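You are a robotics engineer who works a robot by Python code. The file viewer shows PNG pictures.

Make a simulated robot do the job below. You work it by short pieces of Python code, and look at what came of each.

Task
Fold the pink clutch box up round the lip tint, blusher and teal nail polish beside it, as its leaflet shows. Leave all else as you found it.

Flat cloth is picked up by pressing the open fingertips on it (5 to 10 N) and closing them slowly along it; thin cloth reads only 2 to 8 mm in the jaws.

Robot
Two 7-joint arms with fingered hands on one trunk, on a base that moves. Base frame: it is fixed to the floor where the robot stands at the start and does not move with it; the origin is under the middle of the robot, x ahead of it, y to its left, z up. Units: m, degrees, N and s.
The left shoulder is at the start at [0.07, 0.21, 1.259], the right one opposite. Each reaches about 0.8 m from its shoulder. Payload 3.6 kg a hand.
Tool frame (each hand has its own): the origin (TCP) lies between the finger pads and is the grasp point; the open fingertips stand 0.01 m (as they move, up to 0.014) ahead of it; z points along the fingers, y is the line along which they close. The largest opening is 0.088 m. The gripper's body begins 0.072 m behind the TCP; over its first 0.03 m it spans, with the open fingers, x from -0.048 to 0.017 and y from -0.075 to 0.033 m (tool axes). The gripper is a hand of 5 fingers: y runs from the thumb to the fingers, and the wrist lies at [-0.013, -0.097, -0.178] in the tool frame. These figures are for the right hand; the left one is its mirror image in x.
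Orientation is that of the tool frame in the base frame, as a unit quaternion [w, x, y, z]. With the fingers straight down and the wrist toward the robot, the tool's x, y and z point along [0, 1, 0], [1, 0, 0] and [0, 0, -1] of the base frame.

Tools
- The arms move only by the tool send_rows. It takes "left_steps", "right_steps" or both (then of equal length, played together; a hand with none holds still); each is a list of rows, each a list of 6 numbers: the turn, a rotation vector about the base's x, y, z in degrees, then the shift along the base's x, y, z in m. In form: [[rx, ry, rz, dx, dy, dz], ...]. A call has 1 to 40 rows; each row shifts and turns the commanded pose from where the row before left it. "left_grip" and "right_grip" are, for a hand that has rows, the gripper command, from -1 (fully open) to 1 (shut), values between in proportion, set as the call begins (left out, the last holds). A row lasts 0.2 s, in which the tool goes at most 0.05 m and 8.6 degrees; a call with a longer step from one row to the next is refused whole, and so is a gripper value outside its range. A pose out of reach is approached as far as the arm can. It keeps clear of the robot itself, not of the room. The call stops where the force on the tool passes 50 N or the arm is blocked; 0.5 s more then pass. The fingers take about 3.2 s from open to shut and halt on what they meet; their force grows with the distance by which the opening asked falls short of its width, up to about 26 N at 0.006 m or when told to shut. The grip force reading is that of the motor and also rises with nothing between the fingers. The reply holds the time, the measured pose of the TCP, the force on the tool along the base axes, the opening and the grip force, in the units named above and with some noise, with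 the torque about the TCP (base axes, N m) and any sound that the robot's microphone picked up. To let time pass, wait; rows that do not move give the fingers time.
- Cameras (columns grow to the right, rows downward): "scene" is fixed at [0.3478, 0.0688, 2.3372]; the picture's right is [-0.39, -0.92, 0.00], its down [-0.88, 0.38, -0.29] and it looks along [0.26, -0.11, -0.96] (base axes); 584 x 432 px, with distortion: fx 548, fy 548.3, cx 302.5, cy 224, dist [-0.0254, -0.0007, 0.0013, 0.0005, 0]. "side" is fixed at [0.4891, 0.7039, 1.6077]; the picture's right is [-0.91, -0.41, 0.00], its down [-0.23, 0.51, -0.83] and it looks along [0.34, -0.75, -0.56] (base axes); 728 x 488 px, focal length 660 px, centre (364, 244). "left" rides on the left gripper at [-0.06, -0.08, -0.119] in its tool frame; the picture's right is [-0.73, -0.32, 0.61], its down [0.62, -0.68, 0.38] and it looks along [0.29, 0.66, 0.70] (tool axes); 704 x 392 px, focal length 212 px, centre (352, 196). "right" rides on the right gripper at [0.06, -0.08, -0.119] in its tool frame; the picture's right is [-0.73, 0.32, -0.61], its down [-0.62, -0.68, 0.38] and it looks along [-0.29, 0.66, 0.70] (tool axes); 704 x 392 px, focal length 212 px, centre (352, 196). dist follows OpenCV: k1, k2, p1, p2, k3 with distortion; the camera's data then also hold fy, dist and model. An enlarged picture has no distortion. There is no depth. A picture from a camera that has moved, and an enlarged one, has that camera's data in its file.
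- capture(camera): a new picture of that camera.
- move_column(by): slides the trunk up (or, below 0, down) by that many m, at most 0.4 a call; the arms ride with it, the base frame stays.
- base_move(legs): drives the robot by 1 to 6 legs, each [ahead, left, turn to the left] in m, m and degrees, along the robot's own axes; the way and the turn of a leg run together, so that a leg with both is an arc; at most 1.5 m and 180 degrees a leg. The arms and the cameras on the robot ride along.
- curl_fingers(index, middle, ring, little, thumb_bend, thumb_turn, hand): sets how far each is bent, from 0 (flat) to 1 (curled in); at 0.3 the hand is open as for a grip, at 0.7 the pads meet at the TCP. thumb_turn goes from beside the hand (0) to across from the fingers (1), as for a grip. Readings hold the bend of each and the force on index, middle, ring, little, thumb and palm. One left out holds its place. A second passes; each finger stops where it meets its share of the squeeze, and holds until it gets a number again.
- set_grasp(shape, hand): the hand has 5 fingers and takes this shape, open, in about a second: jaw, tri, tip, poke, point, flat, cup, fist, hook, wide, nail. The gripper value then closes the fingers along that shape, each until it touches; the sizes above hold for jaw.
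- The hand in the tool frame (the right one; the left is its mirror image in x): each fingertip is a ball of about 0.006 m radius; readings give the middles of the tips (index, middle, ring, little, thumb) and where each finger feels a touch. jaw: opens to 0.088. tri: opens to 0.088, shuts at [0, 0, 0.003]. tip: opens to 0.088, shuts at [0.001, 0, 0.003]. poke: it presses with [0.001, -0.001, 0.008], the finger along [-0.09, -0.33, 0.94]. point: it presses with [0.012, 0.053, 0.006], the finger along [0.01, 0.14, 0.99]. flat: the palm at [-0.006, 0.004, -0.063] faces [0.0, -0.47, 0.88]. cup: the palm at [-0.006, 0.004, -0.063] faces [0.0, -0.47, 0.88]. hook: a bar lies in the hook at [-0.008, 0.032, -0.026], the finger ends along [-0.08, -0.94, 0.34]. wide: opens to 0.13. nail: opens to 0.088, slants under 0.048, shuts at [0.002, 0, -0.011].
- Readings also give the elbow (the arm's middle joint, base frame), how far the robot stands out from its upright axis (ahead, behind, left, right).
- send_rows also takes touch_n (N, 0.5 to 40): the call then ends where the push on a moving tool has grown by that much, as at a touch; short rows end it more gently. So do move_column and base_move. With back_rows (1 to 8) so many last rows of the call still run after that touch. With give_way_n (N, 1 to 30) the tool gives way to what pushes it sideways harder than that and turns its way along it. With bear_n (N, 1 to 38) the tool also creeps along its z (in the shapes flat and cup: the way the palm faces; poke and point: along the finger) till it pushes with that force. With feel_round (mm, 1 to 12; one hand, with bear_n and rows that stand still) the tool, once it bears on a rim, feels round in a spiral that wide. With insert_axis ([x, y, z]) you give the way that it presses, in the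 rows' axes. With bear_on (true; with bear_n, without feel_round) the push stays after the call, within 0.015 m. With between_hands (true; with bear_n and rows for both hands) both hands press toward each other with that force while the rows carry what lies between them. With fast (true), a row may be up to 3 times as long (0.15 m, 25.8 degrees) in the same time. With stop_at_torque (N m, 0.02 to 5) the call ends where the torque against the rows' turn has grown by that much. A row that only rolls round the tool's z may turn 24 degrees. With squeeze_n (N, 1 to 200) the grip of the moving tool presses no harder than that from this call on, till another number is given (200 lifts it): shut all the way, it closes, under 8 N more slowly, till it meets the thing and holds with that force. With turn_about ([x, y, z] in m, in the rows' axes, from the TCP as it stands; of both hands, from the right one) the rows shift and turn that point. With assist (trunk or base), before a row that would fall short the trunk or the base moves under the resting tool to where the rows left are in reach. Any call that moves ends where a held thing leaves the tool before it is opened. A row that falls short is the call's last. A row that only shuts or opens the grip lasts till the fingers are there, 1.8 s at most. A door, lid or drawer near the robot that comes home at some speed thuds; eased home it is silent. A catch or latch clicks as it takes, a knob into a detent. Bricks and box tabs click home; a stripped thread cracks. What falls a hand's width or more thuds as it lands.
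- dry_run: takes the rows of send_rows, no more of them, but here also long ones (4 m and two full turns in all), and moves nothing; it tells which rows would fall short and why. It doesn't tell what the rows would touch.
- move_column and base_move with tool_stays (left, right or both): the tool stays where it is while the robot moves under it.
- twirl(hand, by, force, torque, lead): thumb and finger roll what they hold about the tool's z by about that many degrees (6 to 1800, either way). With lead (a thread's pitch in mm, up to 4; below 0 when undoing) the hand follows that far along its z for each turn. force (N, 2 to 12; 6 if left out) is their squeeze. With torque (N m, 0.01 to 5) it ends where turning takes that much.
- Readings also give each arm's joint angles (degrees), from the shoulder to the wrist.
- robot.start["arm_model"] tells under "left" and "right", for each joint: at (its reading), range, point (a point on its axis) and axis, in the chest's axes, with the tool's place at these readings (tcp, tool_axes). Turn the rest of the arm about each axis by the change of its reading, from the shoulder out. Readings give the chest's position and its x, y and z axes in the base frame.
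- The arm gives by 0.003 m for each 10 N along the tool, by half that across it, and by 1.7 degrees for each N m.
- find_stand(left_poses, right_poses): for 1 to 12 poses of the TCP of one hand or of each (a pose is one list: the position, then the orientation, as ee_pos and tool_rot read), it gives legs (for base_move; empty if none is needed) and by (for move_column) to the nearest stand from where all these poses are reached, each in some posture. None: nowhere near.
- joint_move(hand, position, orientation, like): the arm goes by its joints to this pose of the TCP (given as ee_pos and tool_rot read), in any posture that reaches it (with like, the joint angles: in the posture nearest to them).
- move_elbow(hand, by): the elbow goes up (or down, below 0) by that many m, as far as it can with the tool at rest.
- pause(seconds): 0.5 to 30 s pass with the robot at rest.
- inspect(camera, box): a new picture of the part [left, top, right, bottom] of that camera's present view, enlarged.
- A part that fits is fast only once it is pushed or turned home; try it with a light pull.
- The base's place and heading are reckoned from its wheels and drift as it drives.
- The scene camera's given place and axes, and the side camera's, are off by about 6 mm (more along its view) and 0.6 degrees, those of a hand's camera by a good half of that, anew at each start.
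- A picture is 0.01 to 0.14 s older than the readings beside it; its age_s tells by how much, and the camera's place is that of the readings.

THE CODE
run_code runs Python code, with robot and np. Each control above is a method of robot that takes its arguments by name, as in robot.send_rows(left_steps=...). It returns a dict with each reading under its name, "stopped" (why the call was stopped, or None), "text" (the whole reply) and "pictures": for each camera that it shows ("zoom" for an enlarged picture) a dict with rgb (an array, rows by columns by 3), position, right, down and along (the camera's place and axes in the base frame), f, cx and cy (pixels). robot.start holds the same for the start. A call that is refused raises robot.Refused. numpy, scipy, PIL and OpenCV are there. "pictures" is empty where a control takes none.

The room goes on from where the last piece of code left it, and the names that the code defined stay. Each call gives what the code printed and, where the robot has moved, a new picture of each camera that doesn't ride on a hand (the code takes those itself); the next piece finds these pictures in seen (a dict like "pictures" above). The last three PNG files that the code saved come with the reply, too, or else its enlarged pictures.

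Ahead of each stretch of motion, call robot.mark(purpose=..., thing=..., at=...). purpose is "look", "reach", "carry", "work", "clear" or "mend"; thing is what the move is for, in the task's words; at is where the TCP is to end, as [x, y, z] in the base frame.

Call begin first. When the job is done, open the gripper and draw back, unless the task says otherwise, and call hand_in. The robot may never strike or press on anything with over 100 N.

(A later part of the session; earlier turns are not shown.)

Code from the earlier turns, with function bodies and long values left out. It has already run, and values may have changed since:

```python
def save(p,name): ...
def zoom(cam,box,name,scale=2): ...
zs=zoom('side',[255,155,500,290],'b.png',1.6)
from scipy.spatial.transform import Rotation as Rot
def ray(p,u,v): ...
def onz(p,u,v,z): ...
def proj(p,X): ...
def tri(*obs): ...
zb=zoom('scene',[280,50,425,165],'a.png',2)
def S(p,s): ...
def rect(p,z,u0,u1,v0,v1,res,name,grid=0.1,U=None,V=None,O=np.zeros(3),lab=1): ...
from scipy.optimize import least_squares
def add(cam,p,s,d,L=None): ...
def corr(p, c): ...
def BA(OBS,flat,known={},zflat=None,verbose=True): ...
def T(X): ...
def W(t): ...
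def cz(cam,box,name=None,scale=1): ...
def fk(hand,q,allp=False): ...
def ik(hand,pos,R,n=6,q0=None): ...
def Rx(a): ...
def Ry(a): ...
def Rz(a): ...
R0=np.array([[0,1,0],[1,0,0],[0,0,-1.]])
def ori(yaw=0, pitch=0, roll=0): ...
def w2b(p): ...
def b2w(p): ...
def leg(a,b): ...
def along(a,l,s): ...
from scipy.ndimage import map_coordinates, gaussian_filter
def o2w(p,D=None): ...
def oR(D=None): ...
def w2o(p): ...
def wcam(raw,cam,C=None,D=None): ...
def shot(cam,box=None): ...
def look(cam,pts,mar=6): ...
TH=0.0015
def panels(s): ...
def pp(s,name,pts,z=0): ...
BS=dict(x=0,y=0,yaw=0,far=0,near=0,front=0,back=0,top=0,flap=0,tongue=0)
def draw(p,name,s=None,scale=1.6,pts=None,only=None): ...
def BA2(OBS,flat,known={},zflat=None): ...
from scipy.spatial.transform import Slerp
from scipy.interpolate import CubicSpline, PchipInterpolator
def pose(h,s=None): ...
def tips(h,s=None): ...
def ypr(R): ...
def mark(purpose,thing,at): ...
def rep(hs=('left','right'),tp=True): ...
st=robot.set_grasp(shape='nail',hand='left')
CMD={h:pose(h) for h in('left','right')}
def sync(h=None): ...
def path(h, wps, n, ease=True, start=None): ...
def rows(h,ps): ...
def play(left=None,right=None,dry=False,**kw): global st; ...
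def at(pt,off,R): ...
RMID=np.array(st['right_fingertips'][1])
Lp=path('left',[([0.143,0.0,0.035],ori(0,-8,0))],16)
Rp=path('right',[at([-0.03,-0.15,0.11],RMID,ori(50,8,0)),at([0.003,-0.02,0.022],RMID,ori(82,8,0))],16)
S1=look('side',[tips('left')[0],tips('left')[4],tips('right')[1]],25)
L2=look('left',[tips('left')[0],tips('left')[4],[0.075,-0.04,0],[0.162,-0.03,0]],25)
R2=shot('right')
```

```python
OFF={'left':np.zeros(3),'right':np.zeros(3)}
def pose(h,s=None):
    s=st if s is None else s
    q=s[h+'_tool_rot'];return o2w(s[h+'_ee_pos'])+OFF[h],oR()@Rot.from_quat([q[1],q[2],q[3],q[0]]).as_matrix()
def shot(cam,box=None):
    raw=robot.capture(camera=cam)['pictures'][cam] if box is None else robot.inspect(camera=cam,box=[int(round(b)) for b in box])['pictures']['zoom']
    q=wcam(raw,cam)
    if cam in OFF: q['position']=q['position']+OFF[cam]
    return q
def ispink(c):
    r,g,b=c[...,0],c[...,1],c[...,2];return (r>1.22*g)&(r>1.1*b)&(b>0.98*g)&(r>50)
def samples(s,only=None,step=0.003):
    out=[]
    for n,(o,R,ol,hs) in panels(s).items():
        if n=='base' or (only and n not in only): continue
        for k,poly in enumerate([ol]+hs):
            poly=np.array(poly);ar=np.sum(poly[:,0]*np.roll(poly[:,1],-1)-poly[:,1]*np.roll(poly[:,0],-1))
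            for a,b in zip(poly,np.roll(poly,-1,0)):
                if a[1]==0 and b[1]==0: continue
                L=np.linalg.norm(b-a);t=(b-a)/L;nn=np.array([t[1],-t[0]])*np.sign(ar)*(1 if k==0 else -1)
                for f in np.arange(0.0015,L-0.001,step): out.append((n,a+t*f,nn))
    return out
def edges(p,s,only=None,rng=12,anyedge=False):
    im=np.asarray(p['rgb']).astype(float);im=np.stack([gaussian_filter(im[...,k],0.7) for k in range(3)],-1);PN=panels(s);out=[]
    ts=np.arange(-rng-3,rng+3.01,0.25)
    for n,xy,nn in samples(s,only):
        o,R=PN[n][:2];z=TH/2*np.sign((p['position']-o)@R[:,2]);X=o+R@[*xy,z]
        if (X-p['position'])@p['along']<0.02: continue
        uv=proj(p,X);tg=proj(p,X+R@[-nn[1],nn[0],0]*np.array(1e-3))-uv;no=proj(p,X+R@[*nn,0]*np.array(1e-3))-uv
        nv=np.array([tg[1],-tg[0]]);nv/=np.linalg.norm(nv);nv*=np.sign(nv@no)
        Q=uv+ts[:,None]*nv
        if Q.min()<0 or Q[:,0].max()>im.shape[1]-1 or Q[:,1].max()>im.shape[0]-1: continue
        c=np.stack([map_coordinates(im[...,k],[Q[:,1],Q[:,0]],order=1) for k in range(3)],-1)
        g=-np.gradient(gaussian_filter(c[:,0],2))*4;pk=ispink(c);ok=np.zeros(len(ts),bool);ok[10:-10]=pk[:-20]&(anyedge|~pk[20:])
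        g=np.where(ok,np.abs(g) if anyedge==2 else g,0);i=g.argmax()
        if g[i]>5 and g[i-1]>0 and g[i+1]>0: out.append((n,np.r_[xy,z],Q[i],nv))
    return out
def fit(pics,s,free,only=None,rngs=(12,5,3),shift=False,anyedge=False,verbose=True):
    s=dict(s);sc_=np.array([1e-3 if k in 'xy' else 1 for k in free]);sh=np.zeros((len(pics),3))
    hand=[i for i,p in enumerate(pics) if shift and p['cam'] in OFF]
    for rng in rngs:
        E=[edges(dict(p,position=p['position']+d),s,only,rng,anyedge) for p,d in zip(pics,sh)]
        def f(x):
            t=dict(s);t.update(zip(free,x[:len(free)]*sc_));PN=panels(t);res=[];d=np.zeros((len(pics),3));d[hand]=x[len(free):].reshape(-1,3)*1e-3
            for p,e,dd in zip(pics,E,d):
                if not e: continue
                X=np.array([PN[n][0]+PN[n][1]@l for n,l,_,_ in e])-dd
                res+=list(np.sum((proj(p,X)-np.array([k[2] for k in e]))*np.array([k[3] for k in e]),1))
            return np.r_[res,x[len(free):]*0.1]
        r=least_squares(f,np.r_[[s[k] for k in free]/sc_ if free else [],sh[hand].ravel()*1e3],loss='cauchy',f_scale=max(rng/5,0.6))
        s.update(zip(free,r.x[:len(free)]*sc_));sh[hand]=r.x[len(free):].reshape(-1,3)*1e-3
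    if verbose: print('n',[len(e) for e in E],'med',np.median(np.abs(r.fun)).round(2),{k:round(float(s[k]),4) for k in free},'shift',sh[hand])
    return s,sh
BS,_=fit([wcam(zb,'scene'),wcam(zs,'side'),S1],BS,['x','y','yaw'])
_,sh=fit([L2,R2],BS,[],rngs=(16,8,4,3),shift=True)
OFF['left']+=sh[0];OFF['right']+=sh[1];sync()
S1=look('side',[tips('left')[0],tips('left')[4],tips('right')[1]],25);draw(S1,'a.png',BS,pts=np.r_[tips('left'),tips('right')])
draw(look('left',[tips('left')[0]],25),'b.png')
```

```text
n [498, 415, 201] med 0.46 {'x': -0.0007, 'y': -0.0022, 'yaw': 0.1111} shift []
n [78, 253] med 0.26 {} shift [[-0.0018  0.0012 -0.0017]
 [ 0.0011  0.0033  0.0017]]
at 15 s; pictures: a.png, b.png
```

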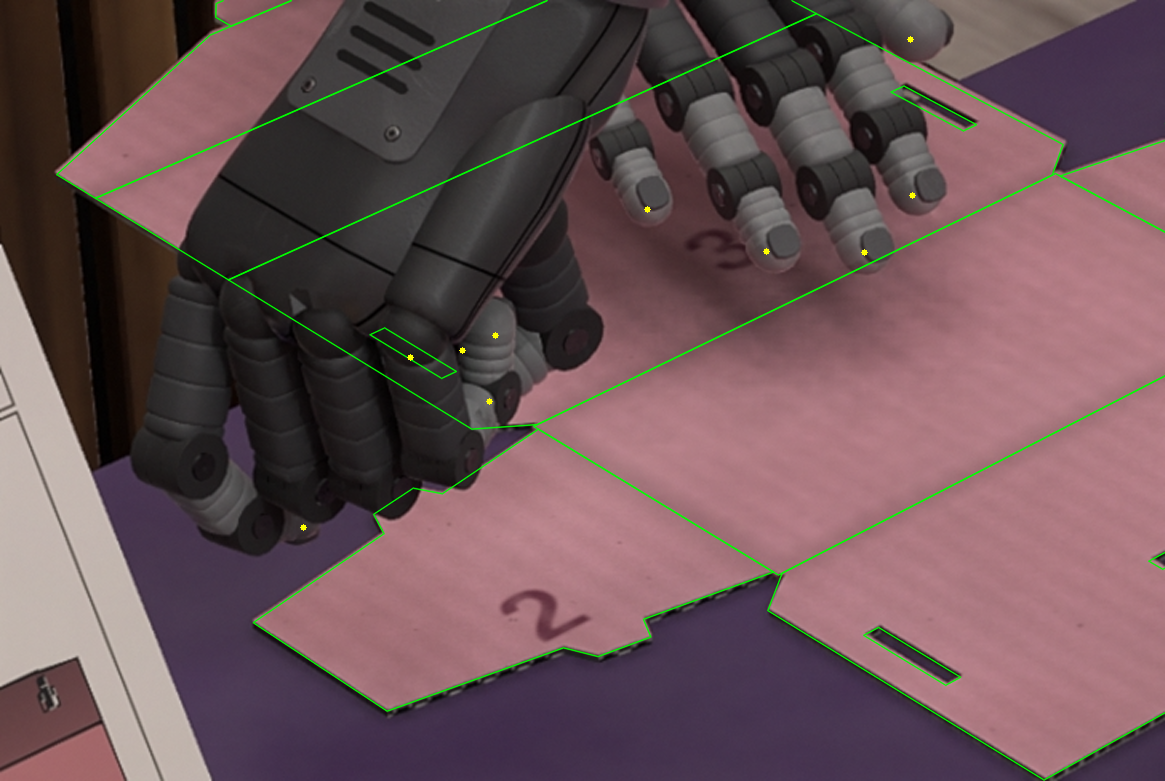

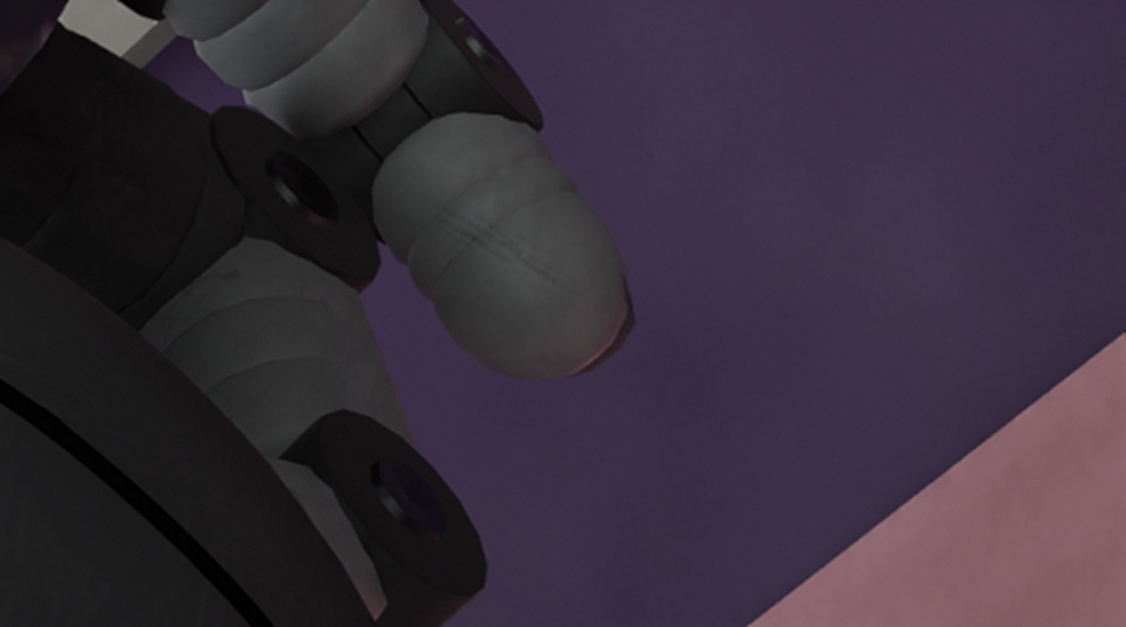

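```python
def onp(p,u,v,n,d,s=1.6):
    o,r=ray(p,(u+.5)/s-.5,(v+.5)/s-.5);n=np.array(n,float);return o+r*(d-o@n)/(r@n)
t0=tips('left')[0];print(t0,tips('left')[4])
for nm,uv in dict(dip=(262,527),pip=(201,466)).items(): print(nm,onp(S1,*uv,[0,1,0],t0[1]+0.005))
L2['position']=L2['position']+OFF['left']
print('dip',onp(L2,224,42,[0,1,0],t0[1]-0.009),'tip',onp(L2,243,121,[0,1,0],t0[1]))
print('thumb ip',onp(L2,391,468,[0,1,0],t0[1]-0.011),'tip',onp(L2,335,362,[0,1,0],t0[1]-0.001))
```

```text
[0.1671 0.0039 0.0389] [0.1194 0.0028 0.0464]
dip [0.1803 0.0089 0.0474]
pip [0.1932 0.0089 0.067 ]
dip [ 0.1759 -0.0051  0.052 ] tip [0.169  0.0039 0.0401]
thumb ip [ 0.1007 -0.0071  0.0675] tip [0.1203 0.0029 0.0494]
at 15 s; pictures: none, as the robot has not moved
```

```python
def lin(h,d,n,R=None,ease=False): return path(h,[(CMD[h][0]+np.array(d,float),CMD[h][1] if R is None else R)],n,ease)
mark('work','pink clutch box',CMD['right'][0]+[0,-0.005,-0.019])
play(right=path('right',[(CMD['right'][0]+[0,-0.005,-0.010],CMD['right'][1])],2,False)+[(CMD['right'][0]+[0,-0.005,-0.010-0.0015*i],CMD['right'][1]) for i in range(1,12)],touch_n=3.5)
rep(['right'])
t0=tips('left')[0];d=np.array([0.170-t0[0],-0.002-t0[1],0.016-t0[2]])
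mark('reach','pink clutch box',CMD['left'][0]+d+[0,0,-0.009])
p0=CMD['left'][0]+d;R_=CMD['left'][1]
play(left=lin('left',d,5)+[(p0+[0,0,-0.001*i],R_) for i in range(1,16)],touch_n=2)
rep()
draw(look('left',[tips('left')[0],[0.14,-0.03,0],[0.14,0.03,0]],12),'a.png',BS)
draw(look('side',[tips('left')[0]],40),'b.png')
```

```text
t 18.4 stopped: stopped in row 12 (right hand): the force on the tool changed by as much as was asked; the commanded pose now lies on the row's line, as far along as the tool got []
["right joints allow a turn about the tool's z of: [110.0, -100.0]", "stopped in row 12 (right hand): the force on the tool changed by as much as was asked; the commanded pose now lies on the row's line, as far along as the tool got"]
right [-0.017  -0.1037 -0.0246] [82.1  8.7  0.2] F [-0.7 -1.   2.7] w 0.0 g 0.0 ff [0.4, 2.3, 0.2, 0.0, 0.1, 0.0] q [ 27.  36. -40.  84.  86. -63. -67.] [('right_touch', [None, [-0.0089, 0.0898, -0.013], None, None, None])]
  tips [[-16.3, -26.4, 7.4], [4.0, -20.1, 5.5], [20.9, -30.0, 7.3], [37.7, -51.5, 16.3], [-45.2, -59.1, 20.9]]
t 23.1 stopped: stopped in row 20 (left hand): the force on the tool changed by as much as was asked; the commanded pose now lies on the row's line, as far along as the tool got []
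["left joints allow a turn about the tool's z of: [30.0, -10.0]", "stopped in row 20 (left hand): the force on the tool changed by as much as was asked; the commanded pose now lies on the row's line, as far along as the tool got"]
left [ 0.148  -0.0019 -0.0036] [ 0.2 -7.9  0. ] F [ 0.2 -1.2  2.4] w 0.035 g 0.2 ff [0.6, 0.0, 0.1, 0.0, 0.0, 0.0] q [ 70.  -8. -97.  32.  57. -51.  56.] [('left_touch', [[-0.0032, 0.021, -0.0042], None, None, None, None])]
  tips [[172.0, -2.9, 4.0], [150.8, 5.2, 35.3], [148.7, 18.8, 42.1], [148.7, 29.1, 50.2], [125.4, -3.6, 10.2]]
right [-0.0174 -0.103  -0.0223] [82.2  9.3  0.2] F [0.7 1.1 2.5] w 0.0 g 0.0 ff [0.0, 2.5, 0.1, 0.0, 0.1, 0.0] q [ 27.  36. -40.  84.  86. -63. -68.] [('right_touch', [None, [-0.0096, 0.0867, -0.0106], None, None, None])]
  tips [[-16.7, -25.5, 12.6], [2.8, -20.8, 6.8], [20.4, -29.6, 10.3], [37.2, -51.1, 19.2], [-45.7, -58.8, 23.5]]
at 23 s; pictures: scene, side, a.png, b.png
```

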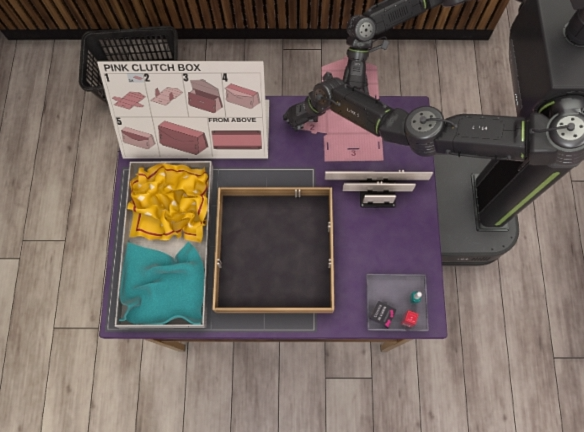

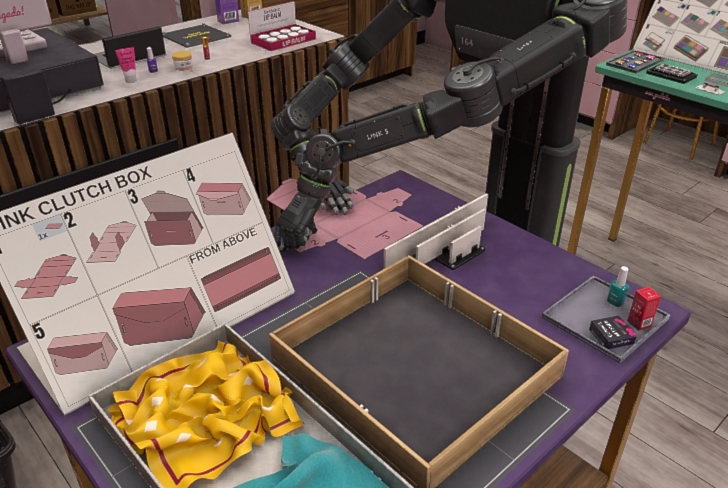

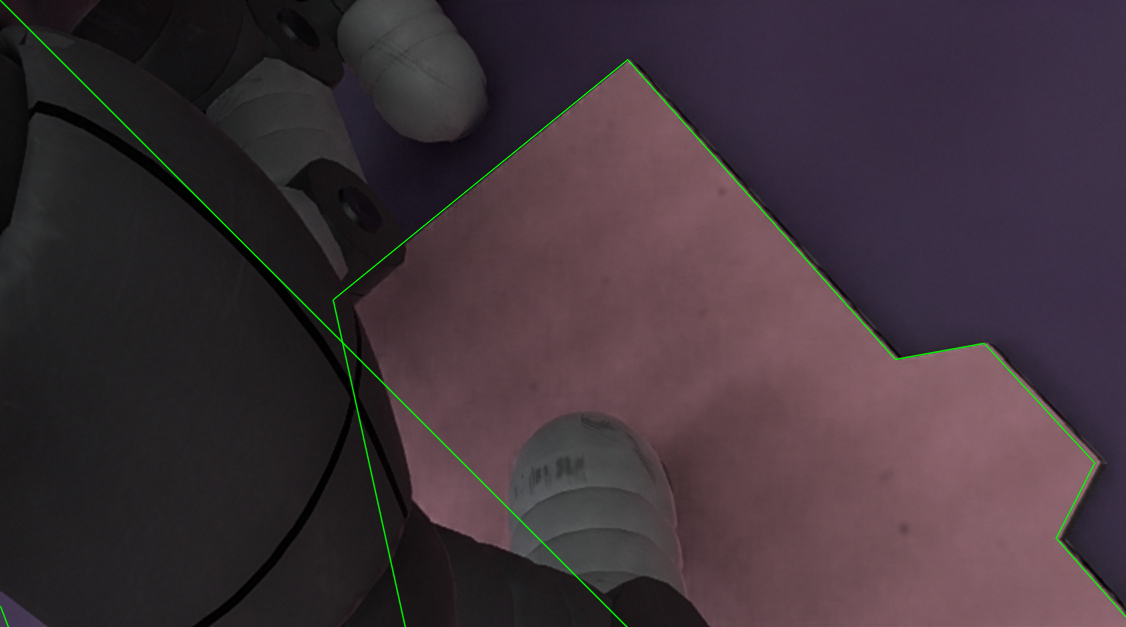

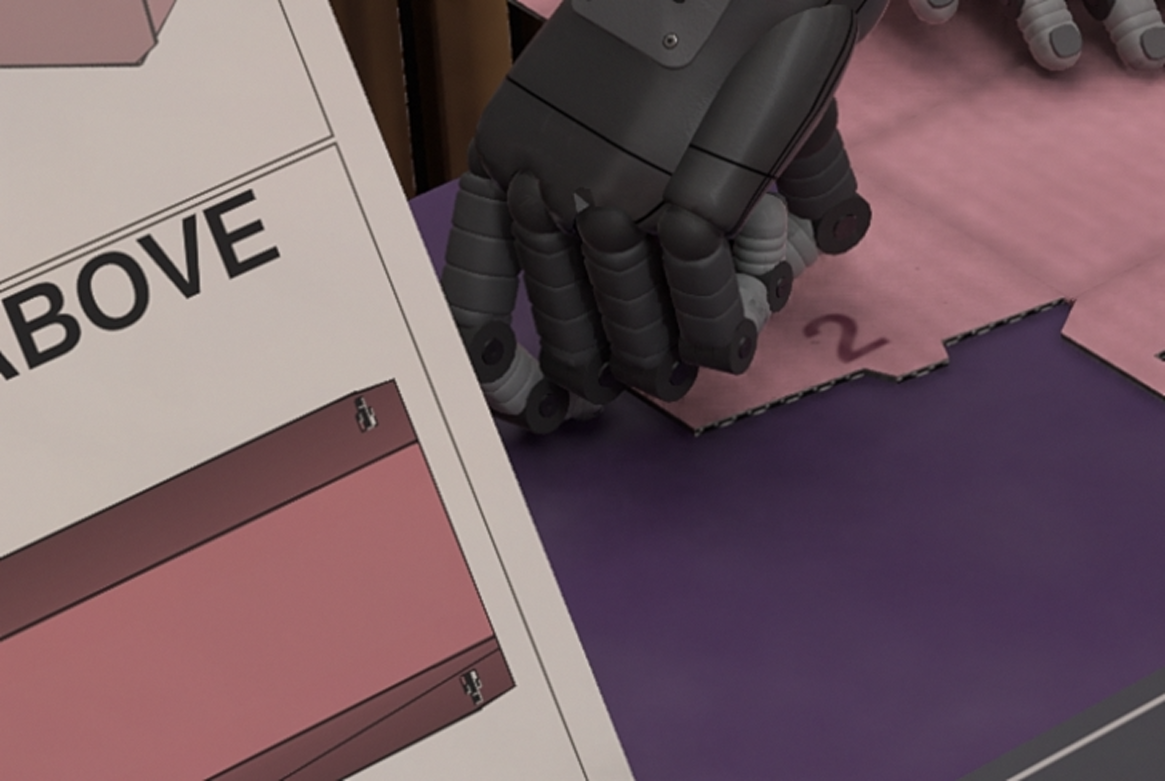

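```python
print(st['left_fingertips'],st['left_touch'])
OFF['left']+=[-0.001,0.0,0.0024];sync()
mark('work','pink clutch box',CMD['left'][0]+[-0.009,0,0])
Rp=lin('right',[0,0,-0.005],3);Rp+=Rp[-1:]*7
Lp=lin('left',[-0.009,0,0],8);Lp+=Lp[-1:]*2
play(Lp,Rp);rep();print(st['left_fingertips'])
draw(look('left',[tips('left')[0],[0.14,-0.03,0],[0.14,0.03,0]],16),'a.png',BS,only=['far'])
draw(look('side',[tips('left')[0],[0.08,0,0]],20),'b.png',BS)
```

```text
[[-0.0011, 0.0227, -0.0108], [0.0071, -0.0026, -0.0389], [0.0207, -0.0056, -0.0453], [0.031, -0.0066, -0.0534], [-0.0016, -0.0243, -0.0105]] [[-0.0032, 0.021, -0.0042], None, None, None, None]
t 25.4 stopped: None []
["left joints allow a turn about the tool's z of: [40.0, -20.0]", "right joints allow a turn about the tool's z of: [120.0, -90.0]"]
left [ 0.1359 -0.0017 -0.0004] [ 0.2 -7.9  0. ] F [ 2.8  0.  -0.6] w 0.0381 g 0.1 ff [3.0, 0.0, 0.0, 0.1, 0.0, 0.0] q [ 68.  -4. -94.  40.  51. -55.  60.] [('left_mean force', [1.21, 2.06, -0.13]), ('left_touch', [[0.0022, 0.0228, -0.0046], None, None, None, None])]
  tips [[162.4, -2.4, 6.0], [138.7, 5.4, 38.5], [136.6, 19.0, 45.3], [136.7, 29.3, 53.4], [113.3, -3.3, 13.4]]
right [-0.0159 -0.1025 -0.0266] [82.2  9.8 -0. ] F [-0.8 -0.6  6. ] w 0.0 g 0.0 ff [0.1, 6.1, 0.3, 0.1, 0.1, 0.0] q [ 26.  36. -39.  83.  87. -63. -69.] [('right_mean force', [0.19, -0.53, 6.35]), ('right_touch', [None, [-0.0089, 0.089, -0.014], None, None, None])]
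  tips [[-15.3, -25.3, 9.0], [4.8, -18.7, 6.3], [23.3, -29.4, 7.0], [38.6, -51.0, 15.6], [-44.4, -58.8, 19.5]]
[[-0.0008, 0.0253, -0.01], [0.0071, -0.0026, -0.0389], [0.0207, -0.0056, -0.0453], [0.031, -0.0066, -0.0534], [-0.0016, -0.0243, -0.0105]]
at 25 s; pictures: scene, side, a.png, b.png
```

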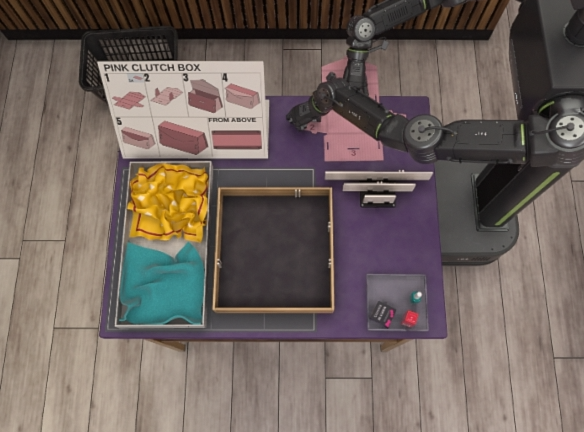

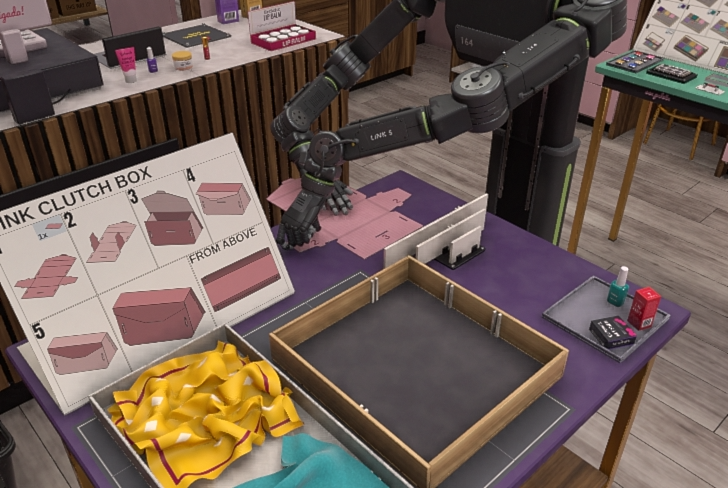

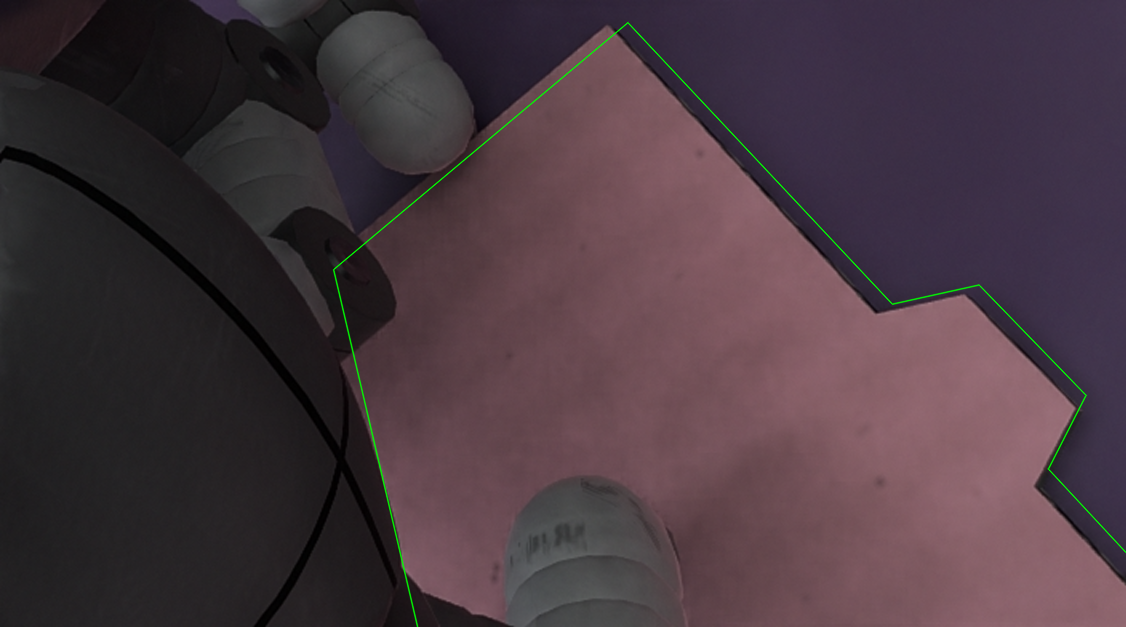

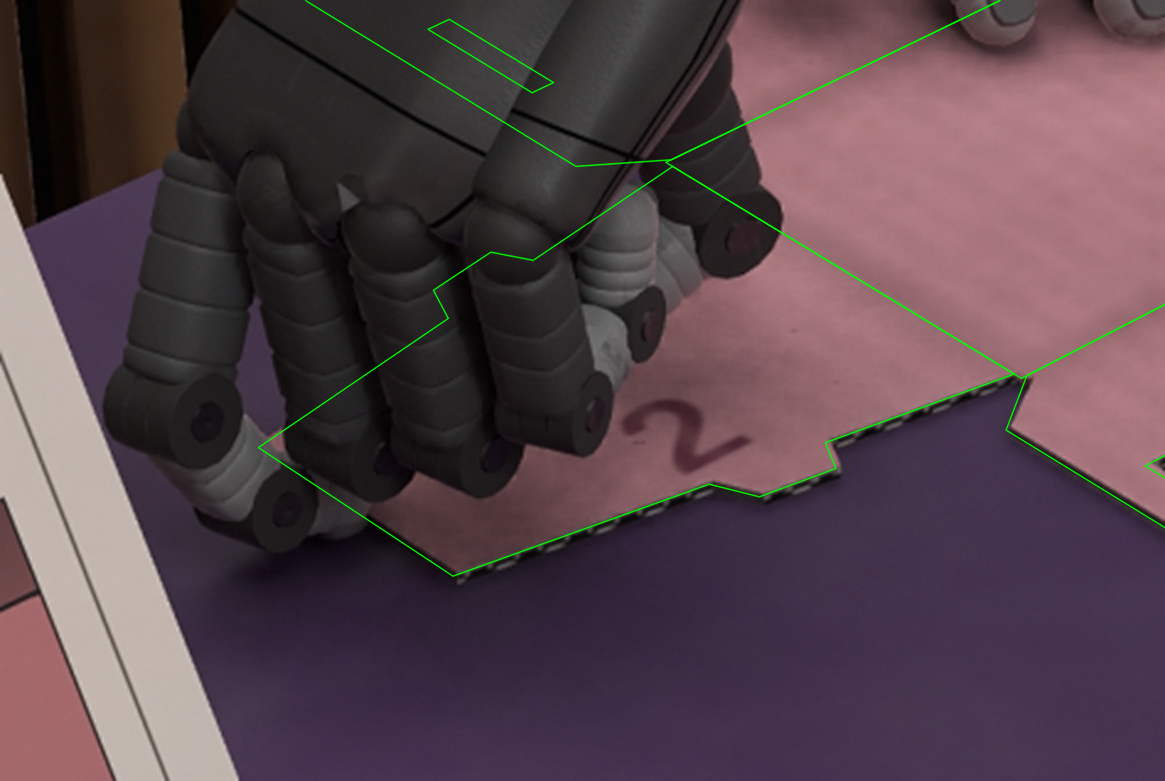

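```python
P0,RL=CMD['left']
def arcd(a,L=0.087): a=np.radians(a);return np.array([L*(np.cos(a)-1),0,L*np.sin(a)])
mark('work','pink clutch box',P0+arcd(25))
play(left=[(P0+arcd(a),RL) for a in [1,3,6,10,14,18,22,25]]);rep();print(st['left_fingertips'])
draw(look('left',[tips('left')[0],[0.08,-0.04,0],[0.14,0.03,0]],16),'a.png')
draw(look('side',[tips('left')[0],[0.08,0,0]],25),'b.png',dict(BS,far=25))
```

```text
t 27.6 stopped: None []
["left joints allow a turn about the tool's z of: [60.0, -30.0]"]
left [ 0.1289 -0.0008  0.0368] [ 0.3 -7.9  0.2] F [4.5 0.2 1.7] w 0.0341 g 0.1 ff [5.0, 0.0, 0.1, 0.0, 0.1, 0.0] q [ 72.   1. -93.  52.  50. -61.  64.] [('left_touch', [[0.0016, 0.0198, -0.0052], None, None, None, None])]
  tips [[153.6, -1.3, 44.6], [131.6, 6.2, 75.7], [129.5, 19.8, 82.5], [129.5, 30.1, 90.7], [106.3, -2.5, 50.6]]
right [-0.0177 -0.102  -0.0261] [82.5 10.1 -0.1] F [-2.7  0.2  8.5] w 0.0 g 0.1 ff [0.0, 7.6, 0.1, 0.0, 0.0, 0.1] q [ 26.  36. -39.  83.  87. -63. -69.] [('right_touch', [None, [-0.0074, 0.0881, -0.0127], None, None, None])]
  tips [[-17.7, -25.0, 9.8], [1.1, -19.3, 6.6], [19.0, -29.0, 7.7], [36.3, -50.4, 16.4], [-46.6, -58.7, 20.2]]
[[-0.0006, 0.0234, -0.0111], [0.0071, -0.0026, -0.0389], [0.0207, -0.0056, -0.0453], [0.031, -0.0066, -0.0534], [-0.0016, -0.0243, -0.0105]]
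at 28 s; pictures: scene, side, a.png, b.png
```

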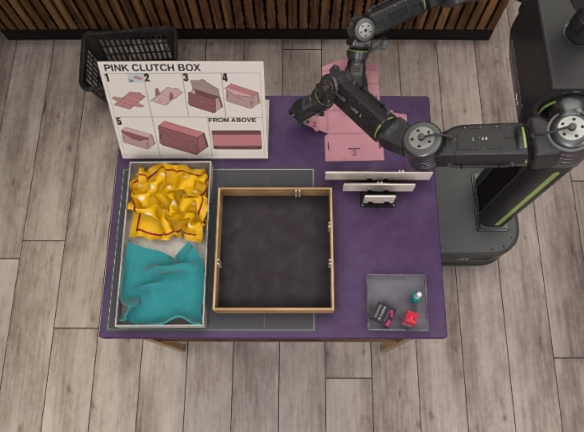

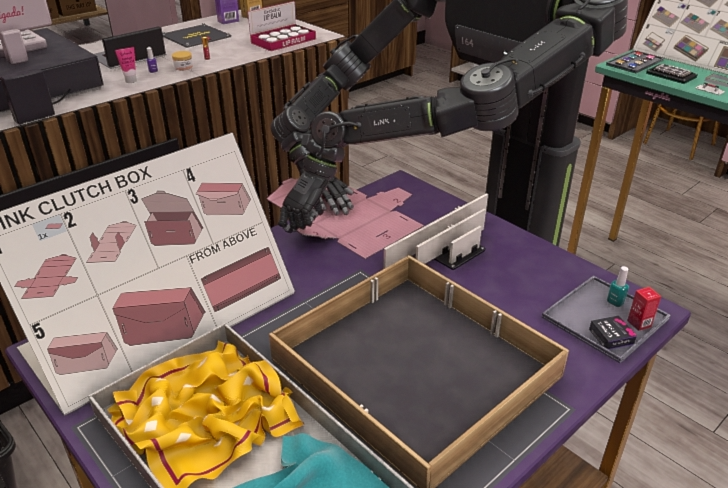

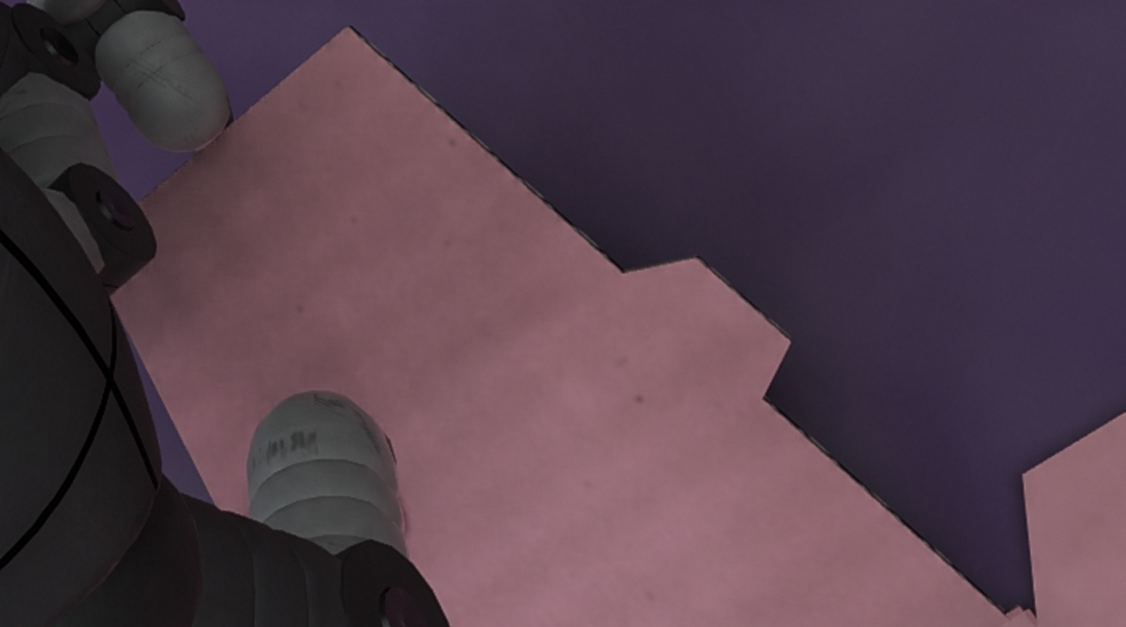

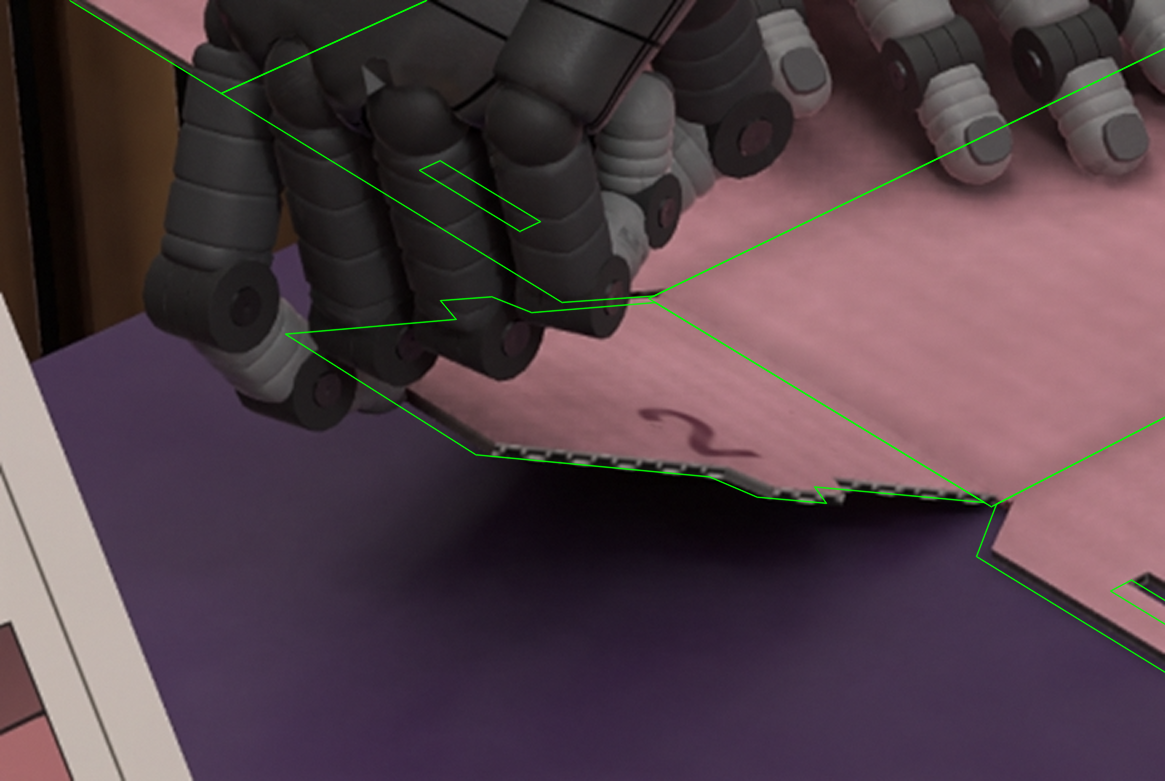

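```python
P1=CMD['left'][0]
mark('work','pink clutch box',P1+arcd(102)-arcd(26))
play(left=[(P1+arcd(a)-arcd(26),RL) for a in np.linspace(26,102,17)[1:]]);rep();print(st['left_fingertips'])
def views(s=None,h='left'):
    s=BS if s is None else s
    X=np.vstack([pp(s,n,v[2]) for n,v in panels(s).items()])
    return look('side',X,3),look('scene',X,3)
Sd,Sc=views(dict(BS,far=100))
BS,_=fit([Sd,Sc],dict(BS,x=-0.004),['x','y','yaw'],only=['front','near','back'])
draw(shot('left'),'a.png',dict(BS,far=102),only=['far'])
draw(Sd,'b.png',dict(BS,far=102))
```

```text
t 31.3 stopped: None []
["left joints allow a turn about the tool's z of: [120.0, -60.0]"]
left [ 0.0323 -0.0024  0.0844] [ 0.2 -7.7 -0.2] F [-0.4 -0.5  4.6] w 0.0348 g 0.1 ff [4.4, 0.0, 0.0, 0.1, 0.0, 0.0] q [  81.   12. -102.   88.   51.  -73.   87.] [('left_touch', [[-0.0037, 0.0234, -0.005], None, None, None, None])]
  tips [[57.0, -2.9, 92.3], [34.9, 4.8, 123.3], [32.7, 18.4, 130.0], [32.8, 28.8, 138.1], [9.6, -4.0, 98.1]]
right [-0.0179 -0.1035 -0.0266] [82.5 10.1 -0.1] F [-2.6  0.1  6.6] w 0.0 g 0.0 ff [0.1, 7.3, 0.1, 0.1, 0.0, 0.0] q [ 26.  36. -39.  83.  87. -63. -70.] [('right_touch', [None, [-0.0091, 0.0875, -0.0126], None, None, None])]
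  tips [[-17.8, -26.5, 9.3], [1.6, -20.8, 4.9], [18.9, -30.4, 7.2], [36.2, -51.9, 15.9], [-46.7, -60.2, 19.7]]
[[-0.0006, 0.0234, -0.0111], [0.0071, -0.0026, -0.0389], [0.0207, -0.0056, -0.0453], [0.031, -0.0066, -0.0534], [-0.0016, -0.0243, -0.0105]]
n [312, 196] med 0.39 {'x': -0.0027, 'y': -0.002, 'yaw': 0.3848} shift []
at 31 s; pictures: scene, side, a.png, b.png
```

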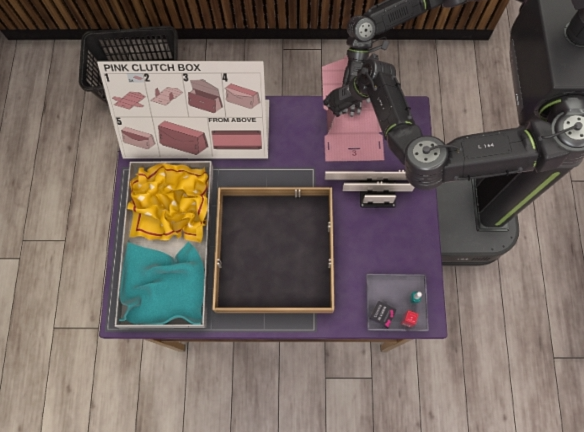

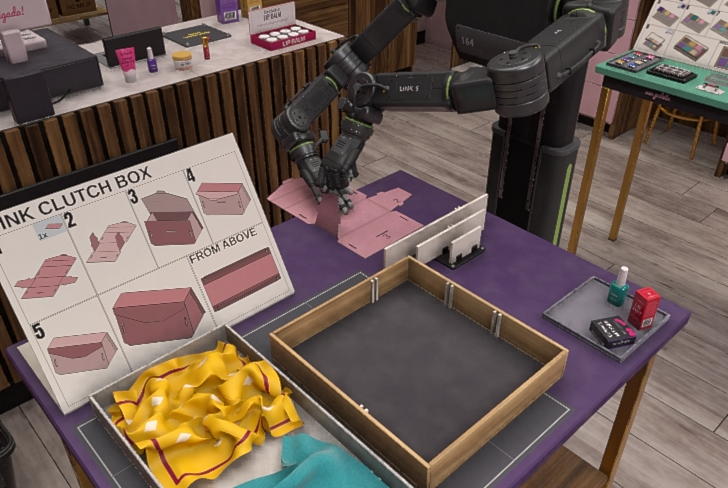

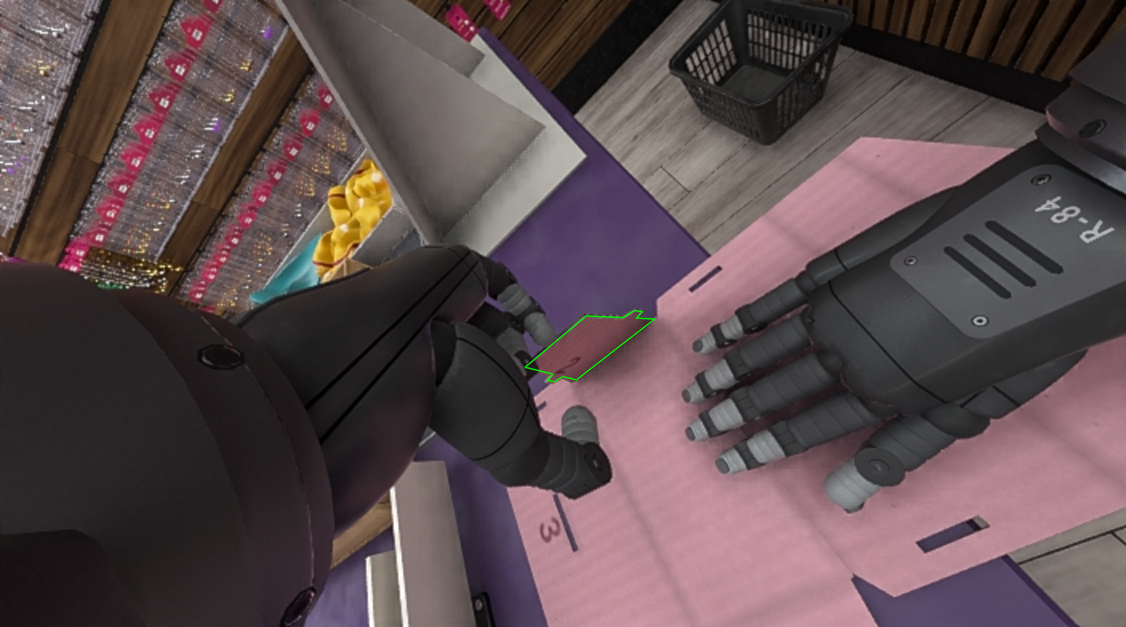

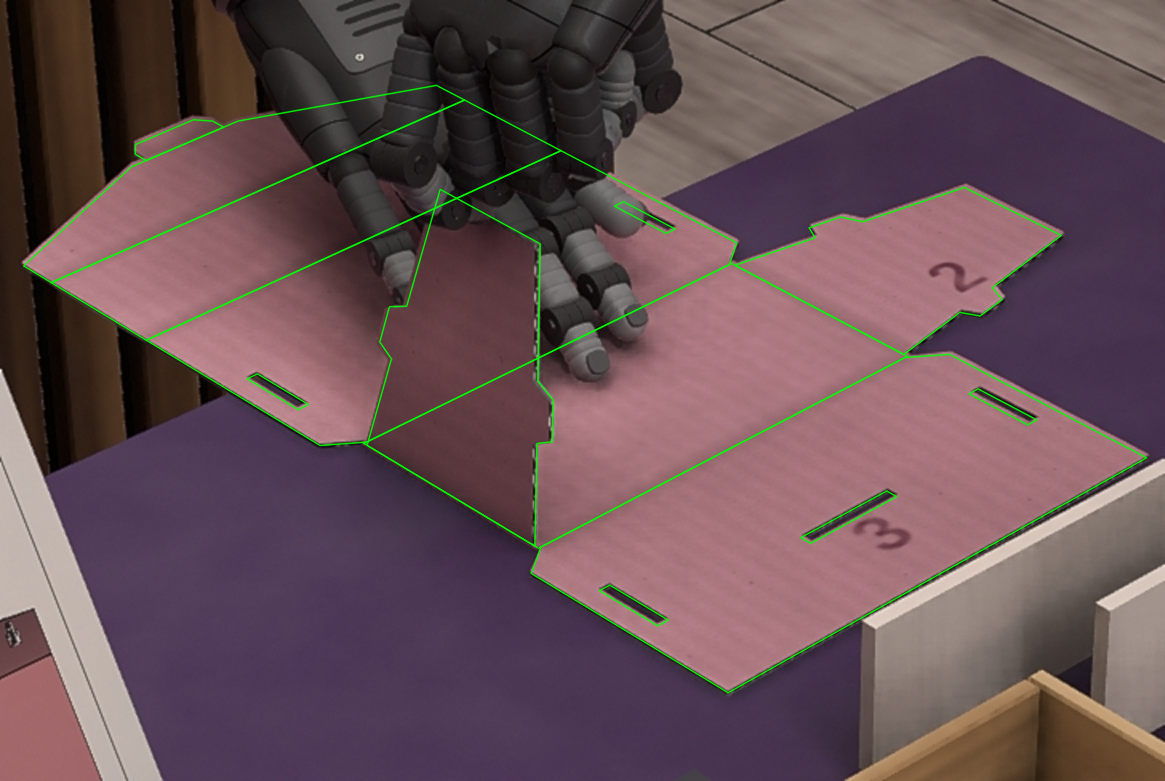

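```python
Lz=look('left',pp(dict(BS,far=102),'far',panels(BS)['far'][2]),25);draw(Lz,'c.png',dict(BS,far=101.5),only=['far'])
mark('work','pink clutch box',CMD['left'][0]+[0,0,0.008])
Lp=lin('left',[0,0,0.008],3);play(left=Lp);rep(['left'])
Sd,Sc=views(dict(BS,far=100))
Lz=look('left',pp(dict(BS,far=90),'far',panels(BS)['far'][2]),35)
draw(Lz,'a.png',dict(BS,far=90),only=['far'])
draw(Sd,'b.png',dict(BS,far=90))
```

```text
t 32.8 stopped: None []
["left joints allow a turn about the tool's z of: [120.0, -60.0]"]
left [ 0.0327 -0.0012  0.0906] [ 0.2 -7.9  0.3] F [-0.1 -0.7 -0.3] w 0.0358 g 0.0 ff [0.0, 0.1, 0.0, 0.1, 0.0, 0.0] q [  85.   12. -105.   89.   54.  -71.   89.] []
  tips [[57.6, -2.5, 97.2], [35.4, 5.8, 129.6], [33.3, 19.3, 136.4], [33.3, 29.6, 144.6], [10.0, -2.9, 104.4]]
at 33 s; pictures: scene, side, c.png, a.png, b.png
```

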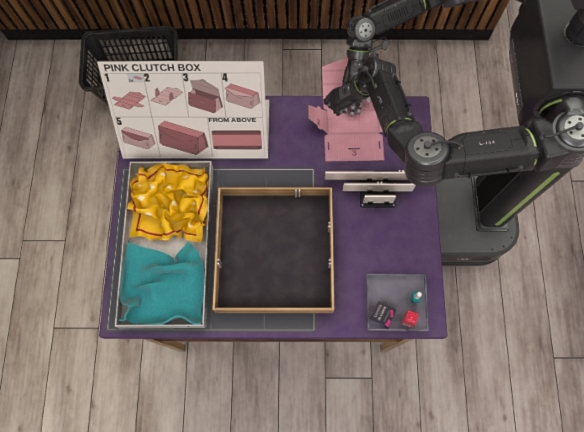

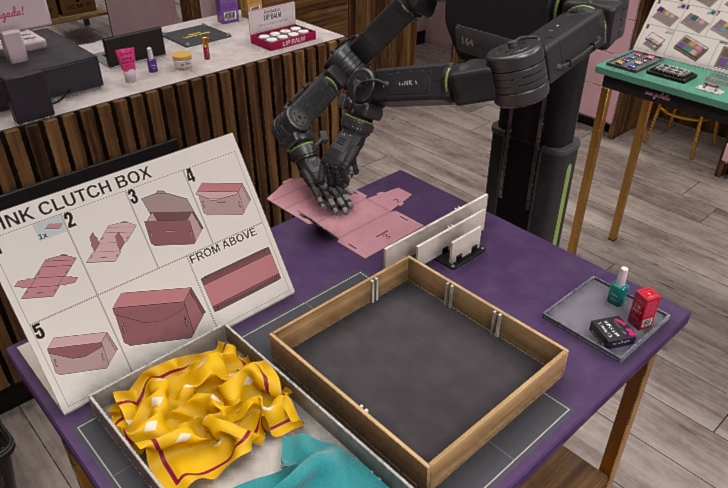

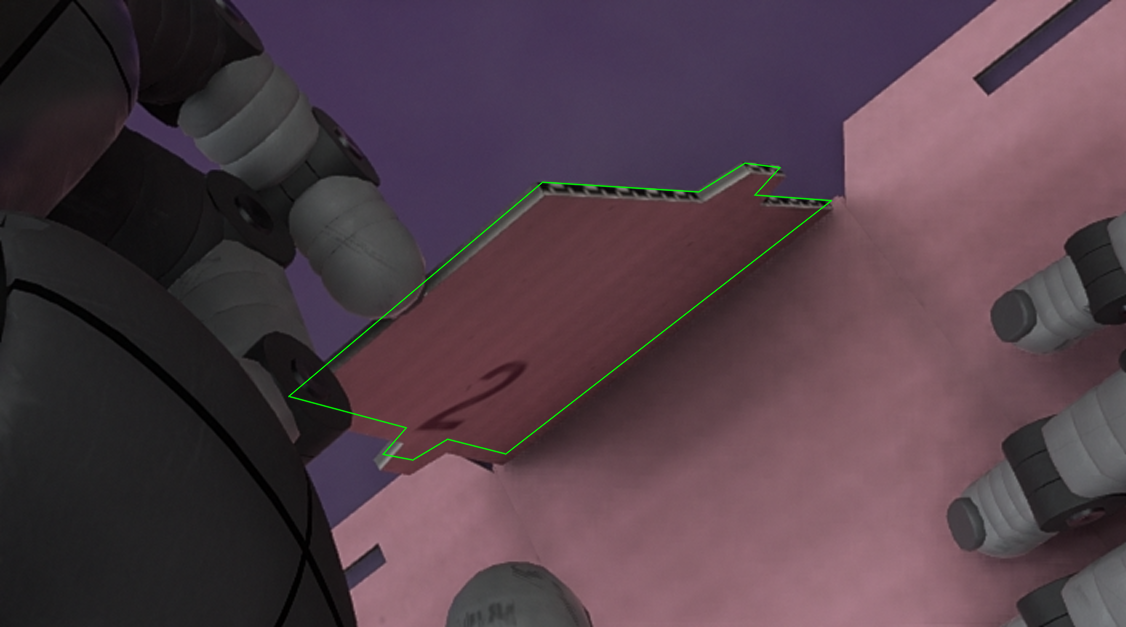

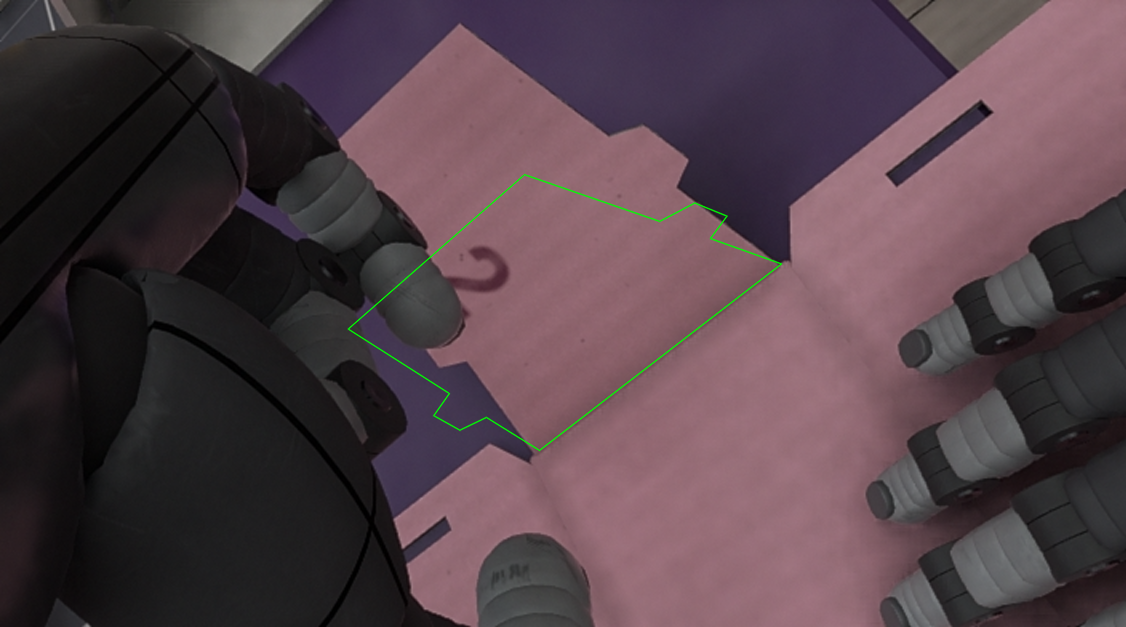

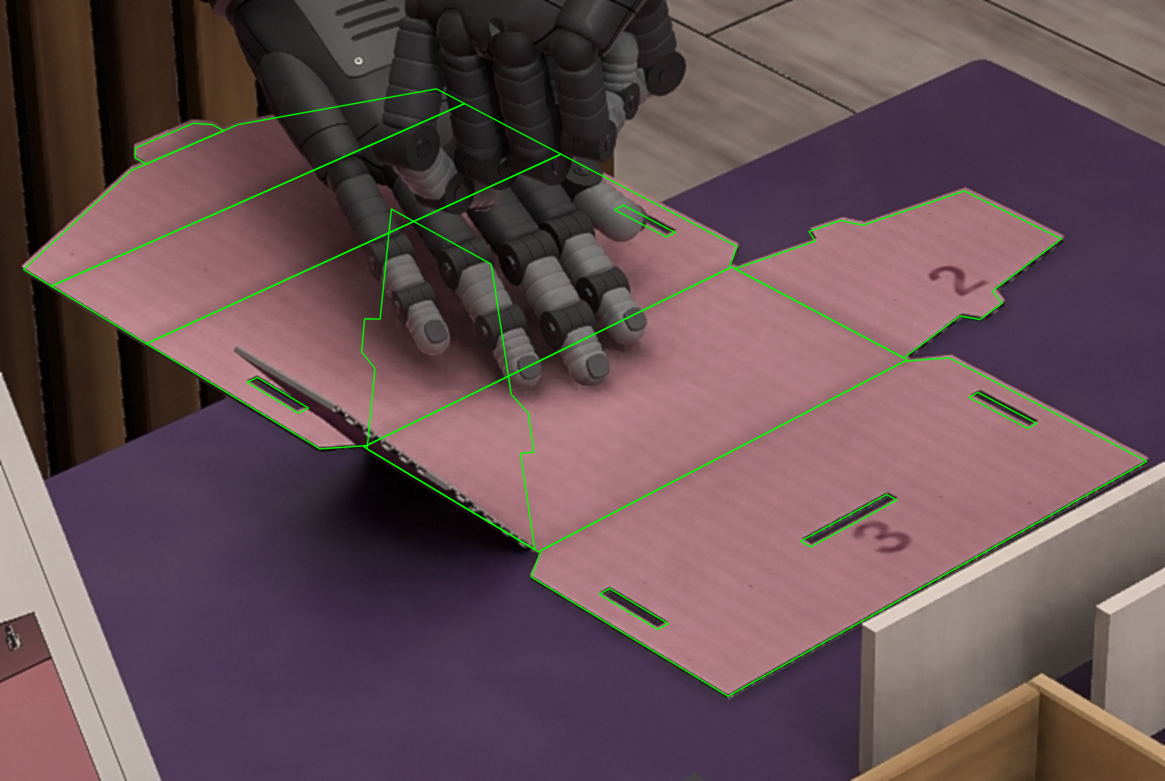

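```python
Sd,Sc=views(dict(BS,far=45));Lz=look('left',np.r_[pp(dict(BS,far=45),'far',panels(BS)['far'][2]),[[0.085,-0.13,0],[0,0.1,0]]],15)
Sc2=look('scene',pp(dict(BS,far=45),'far',panels(BS)['far'][2]),35)
s,_=fit([Sc2],dict(BS,far=46),['far'],only=['far'])
s2,sh=fit([Lz],s,['far'],shift=True)
draw(Sc2,'a.png',s);draw(Sd,'b.png',s)
```

```text
n [70] med 0.65 {'far': 48.8969} shift []
n [177] med 0.21 {'far': 49.8605} shift [[ 0.0019  0.0001 -0.0034]]
at 33 s; pictures: a.png, b.png
```

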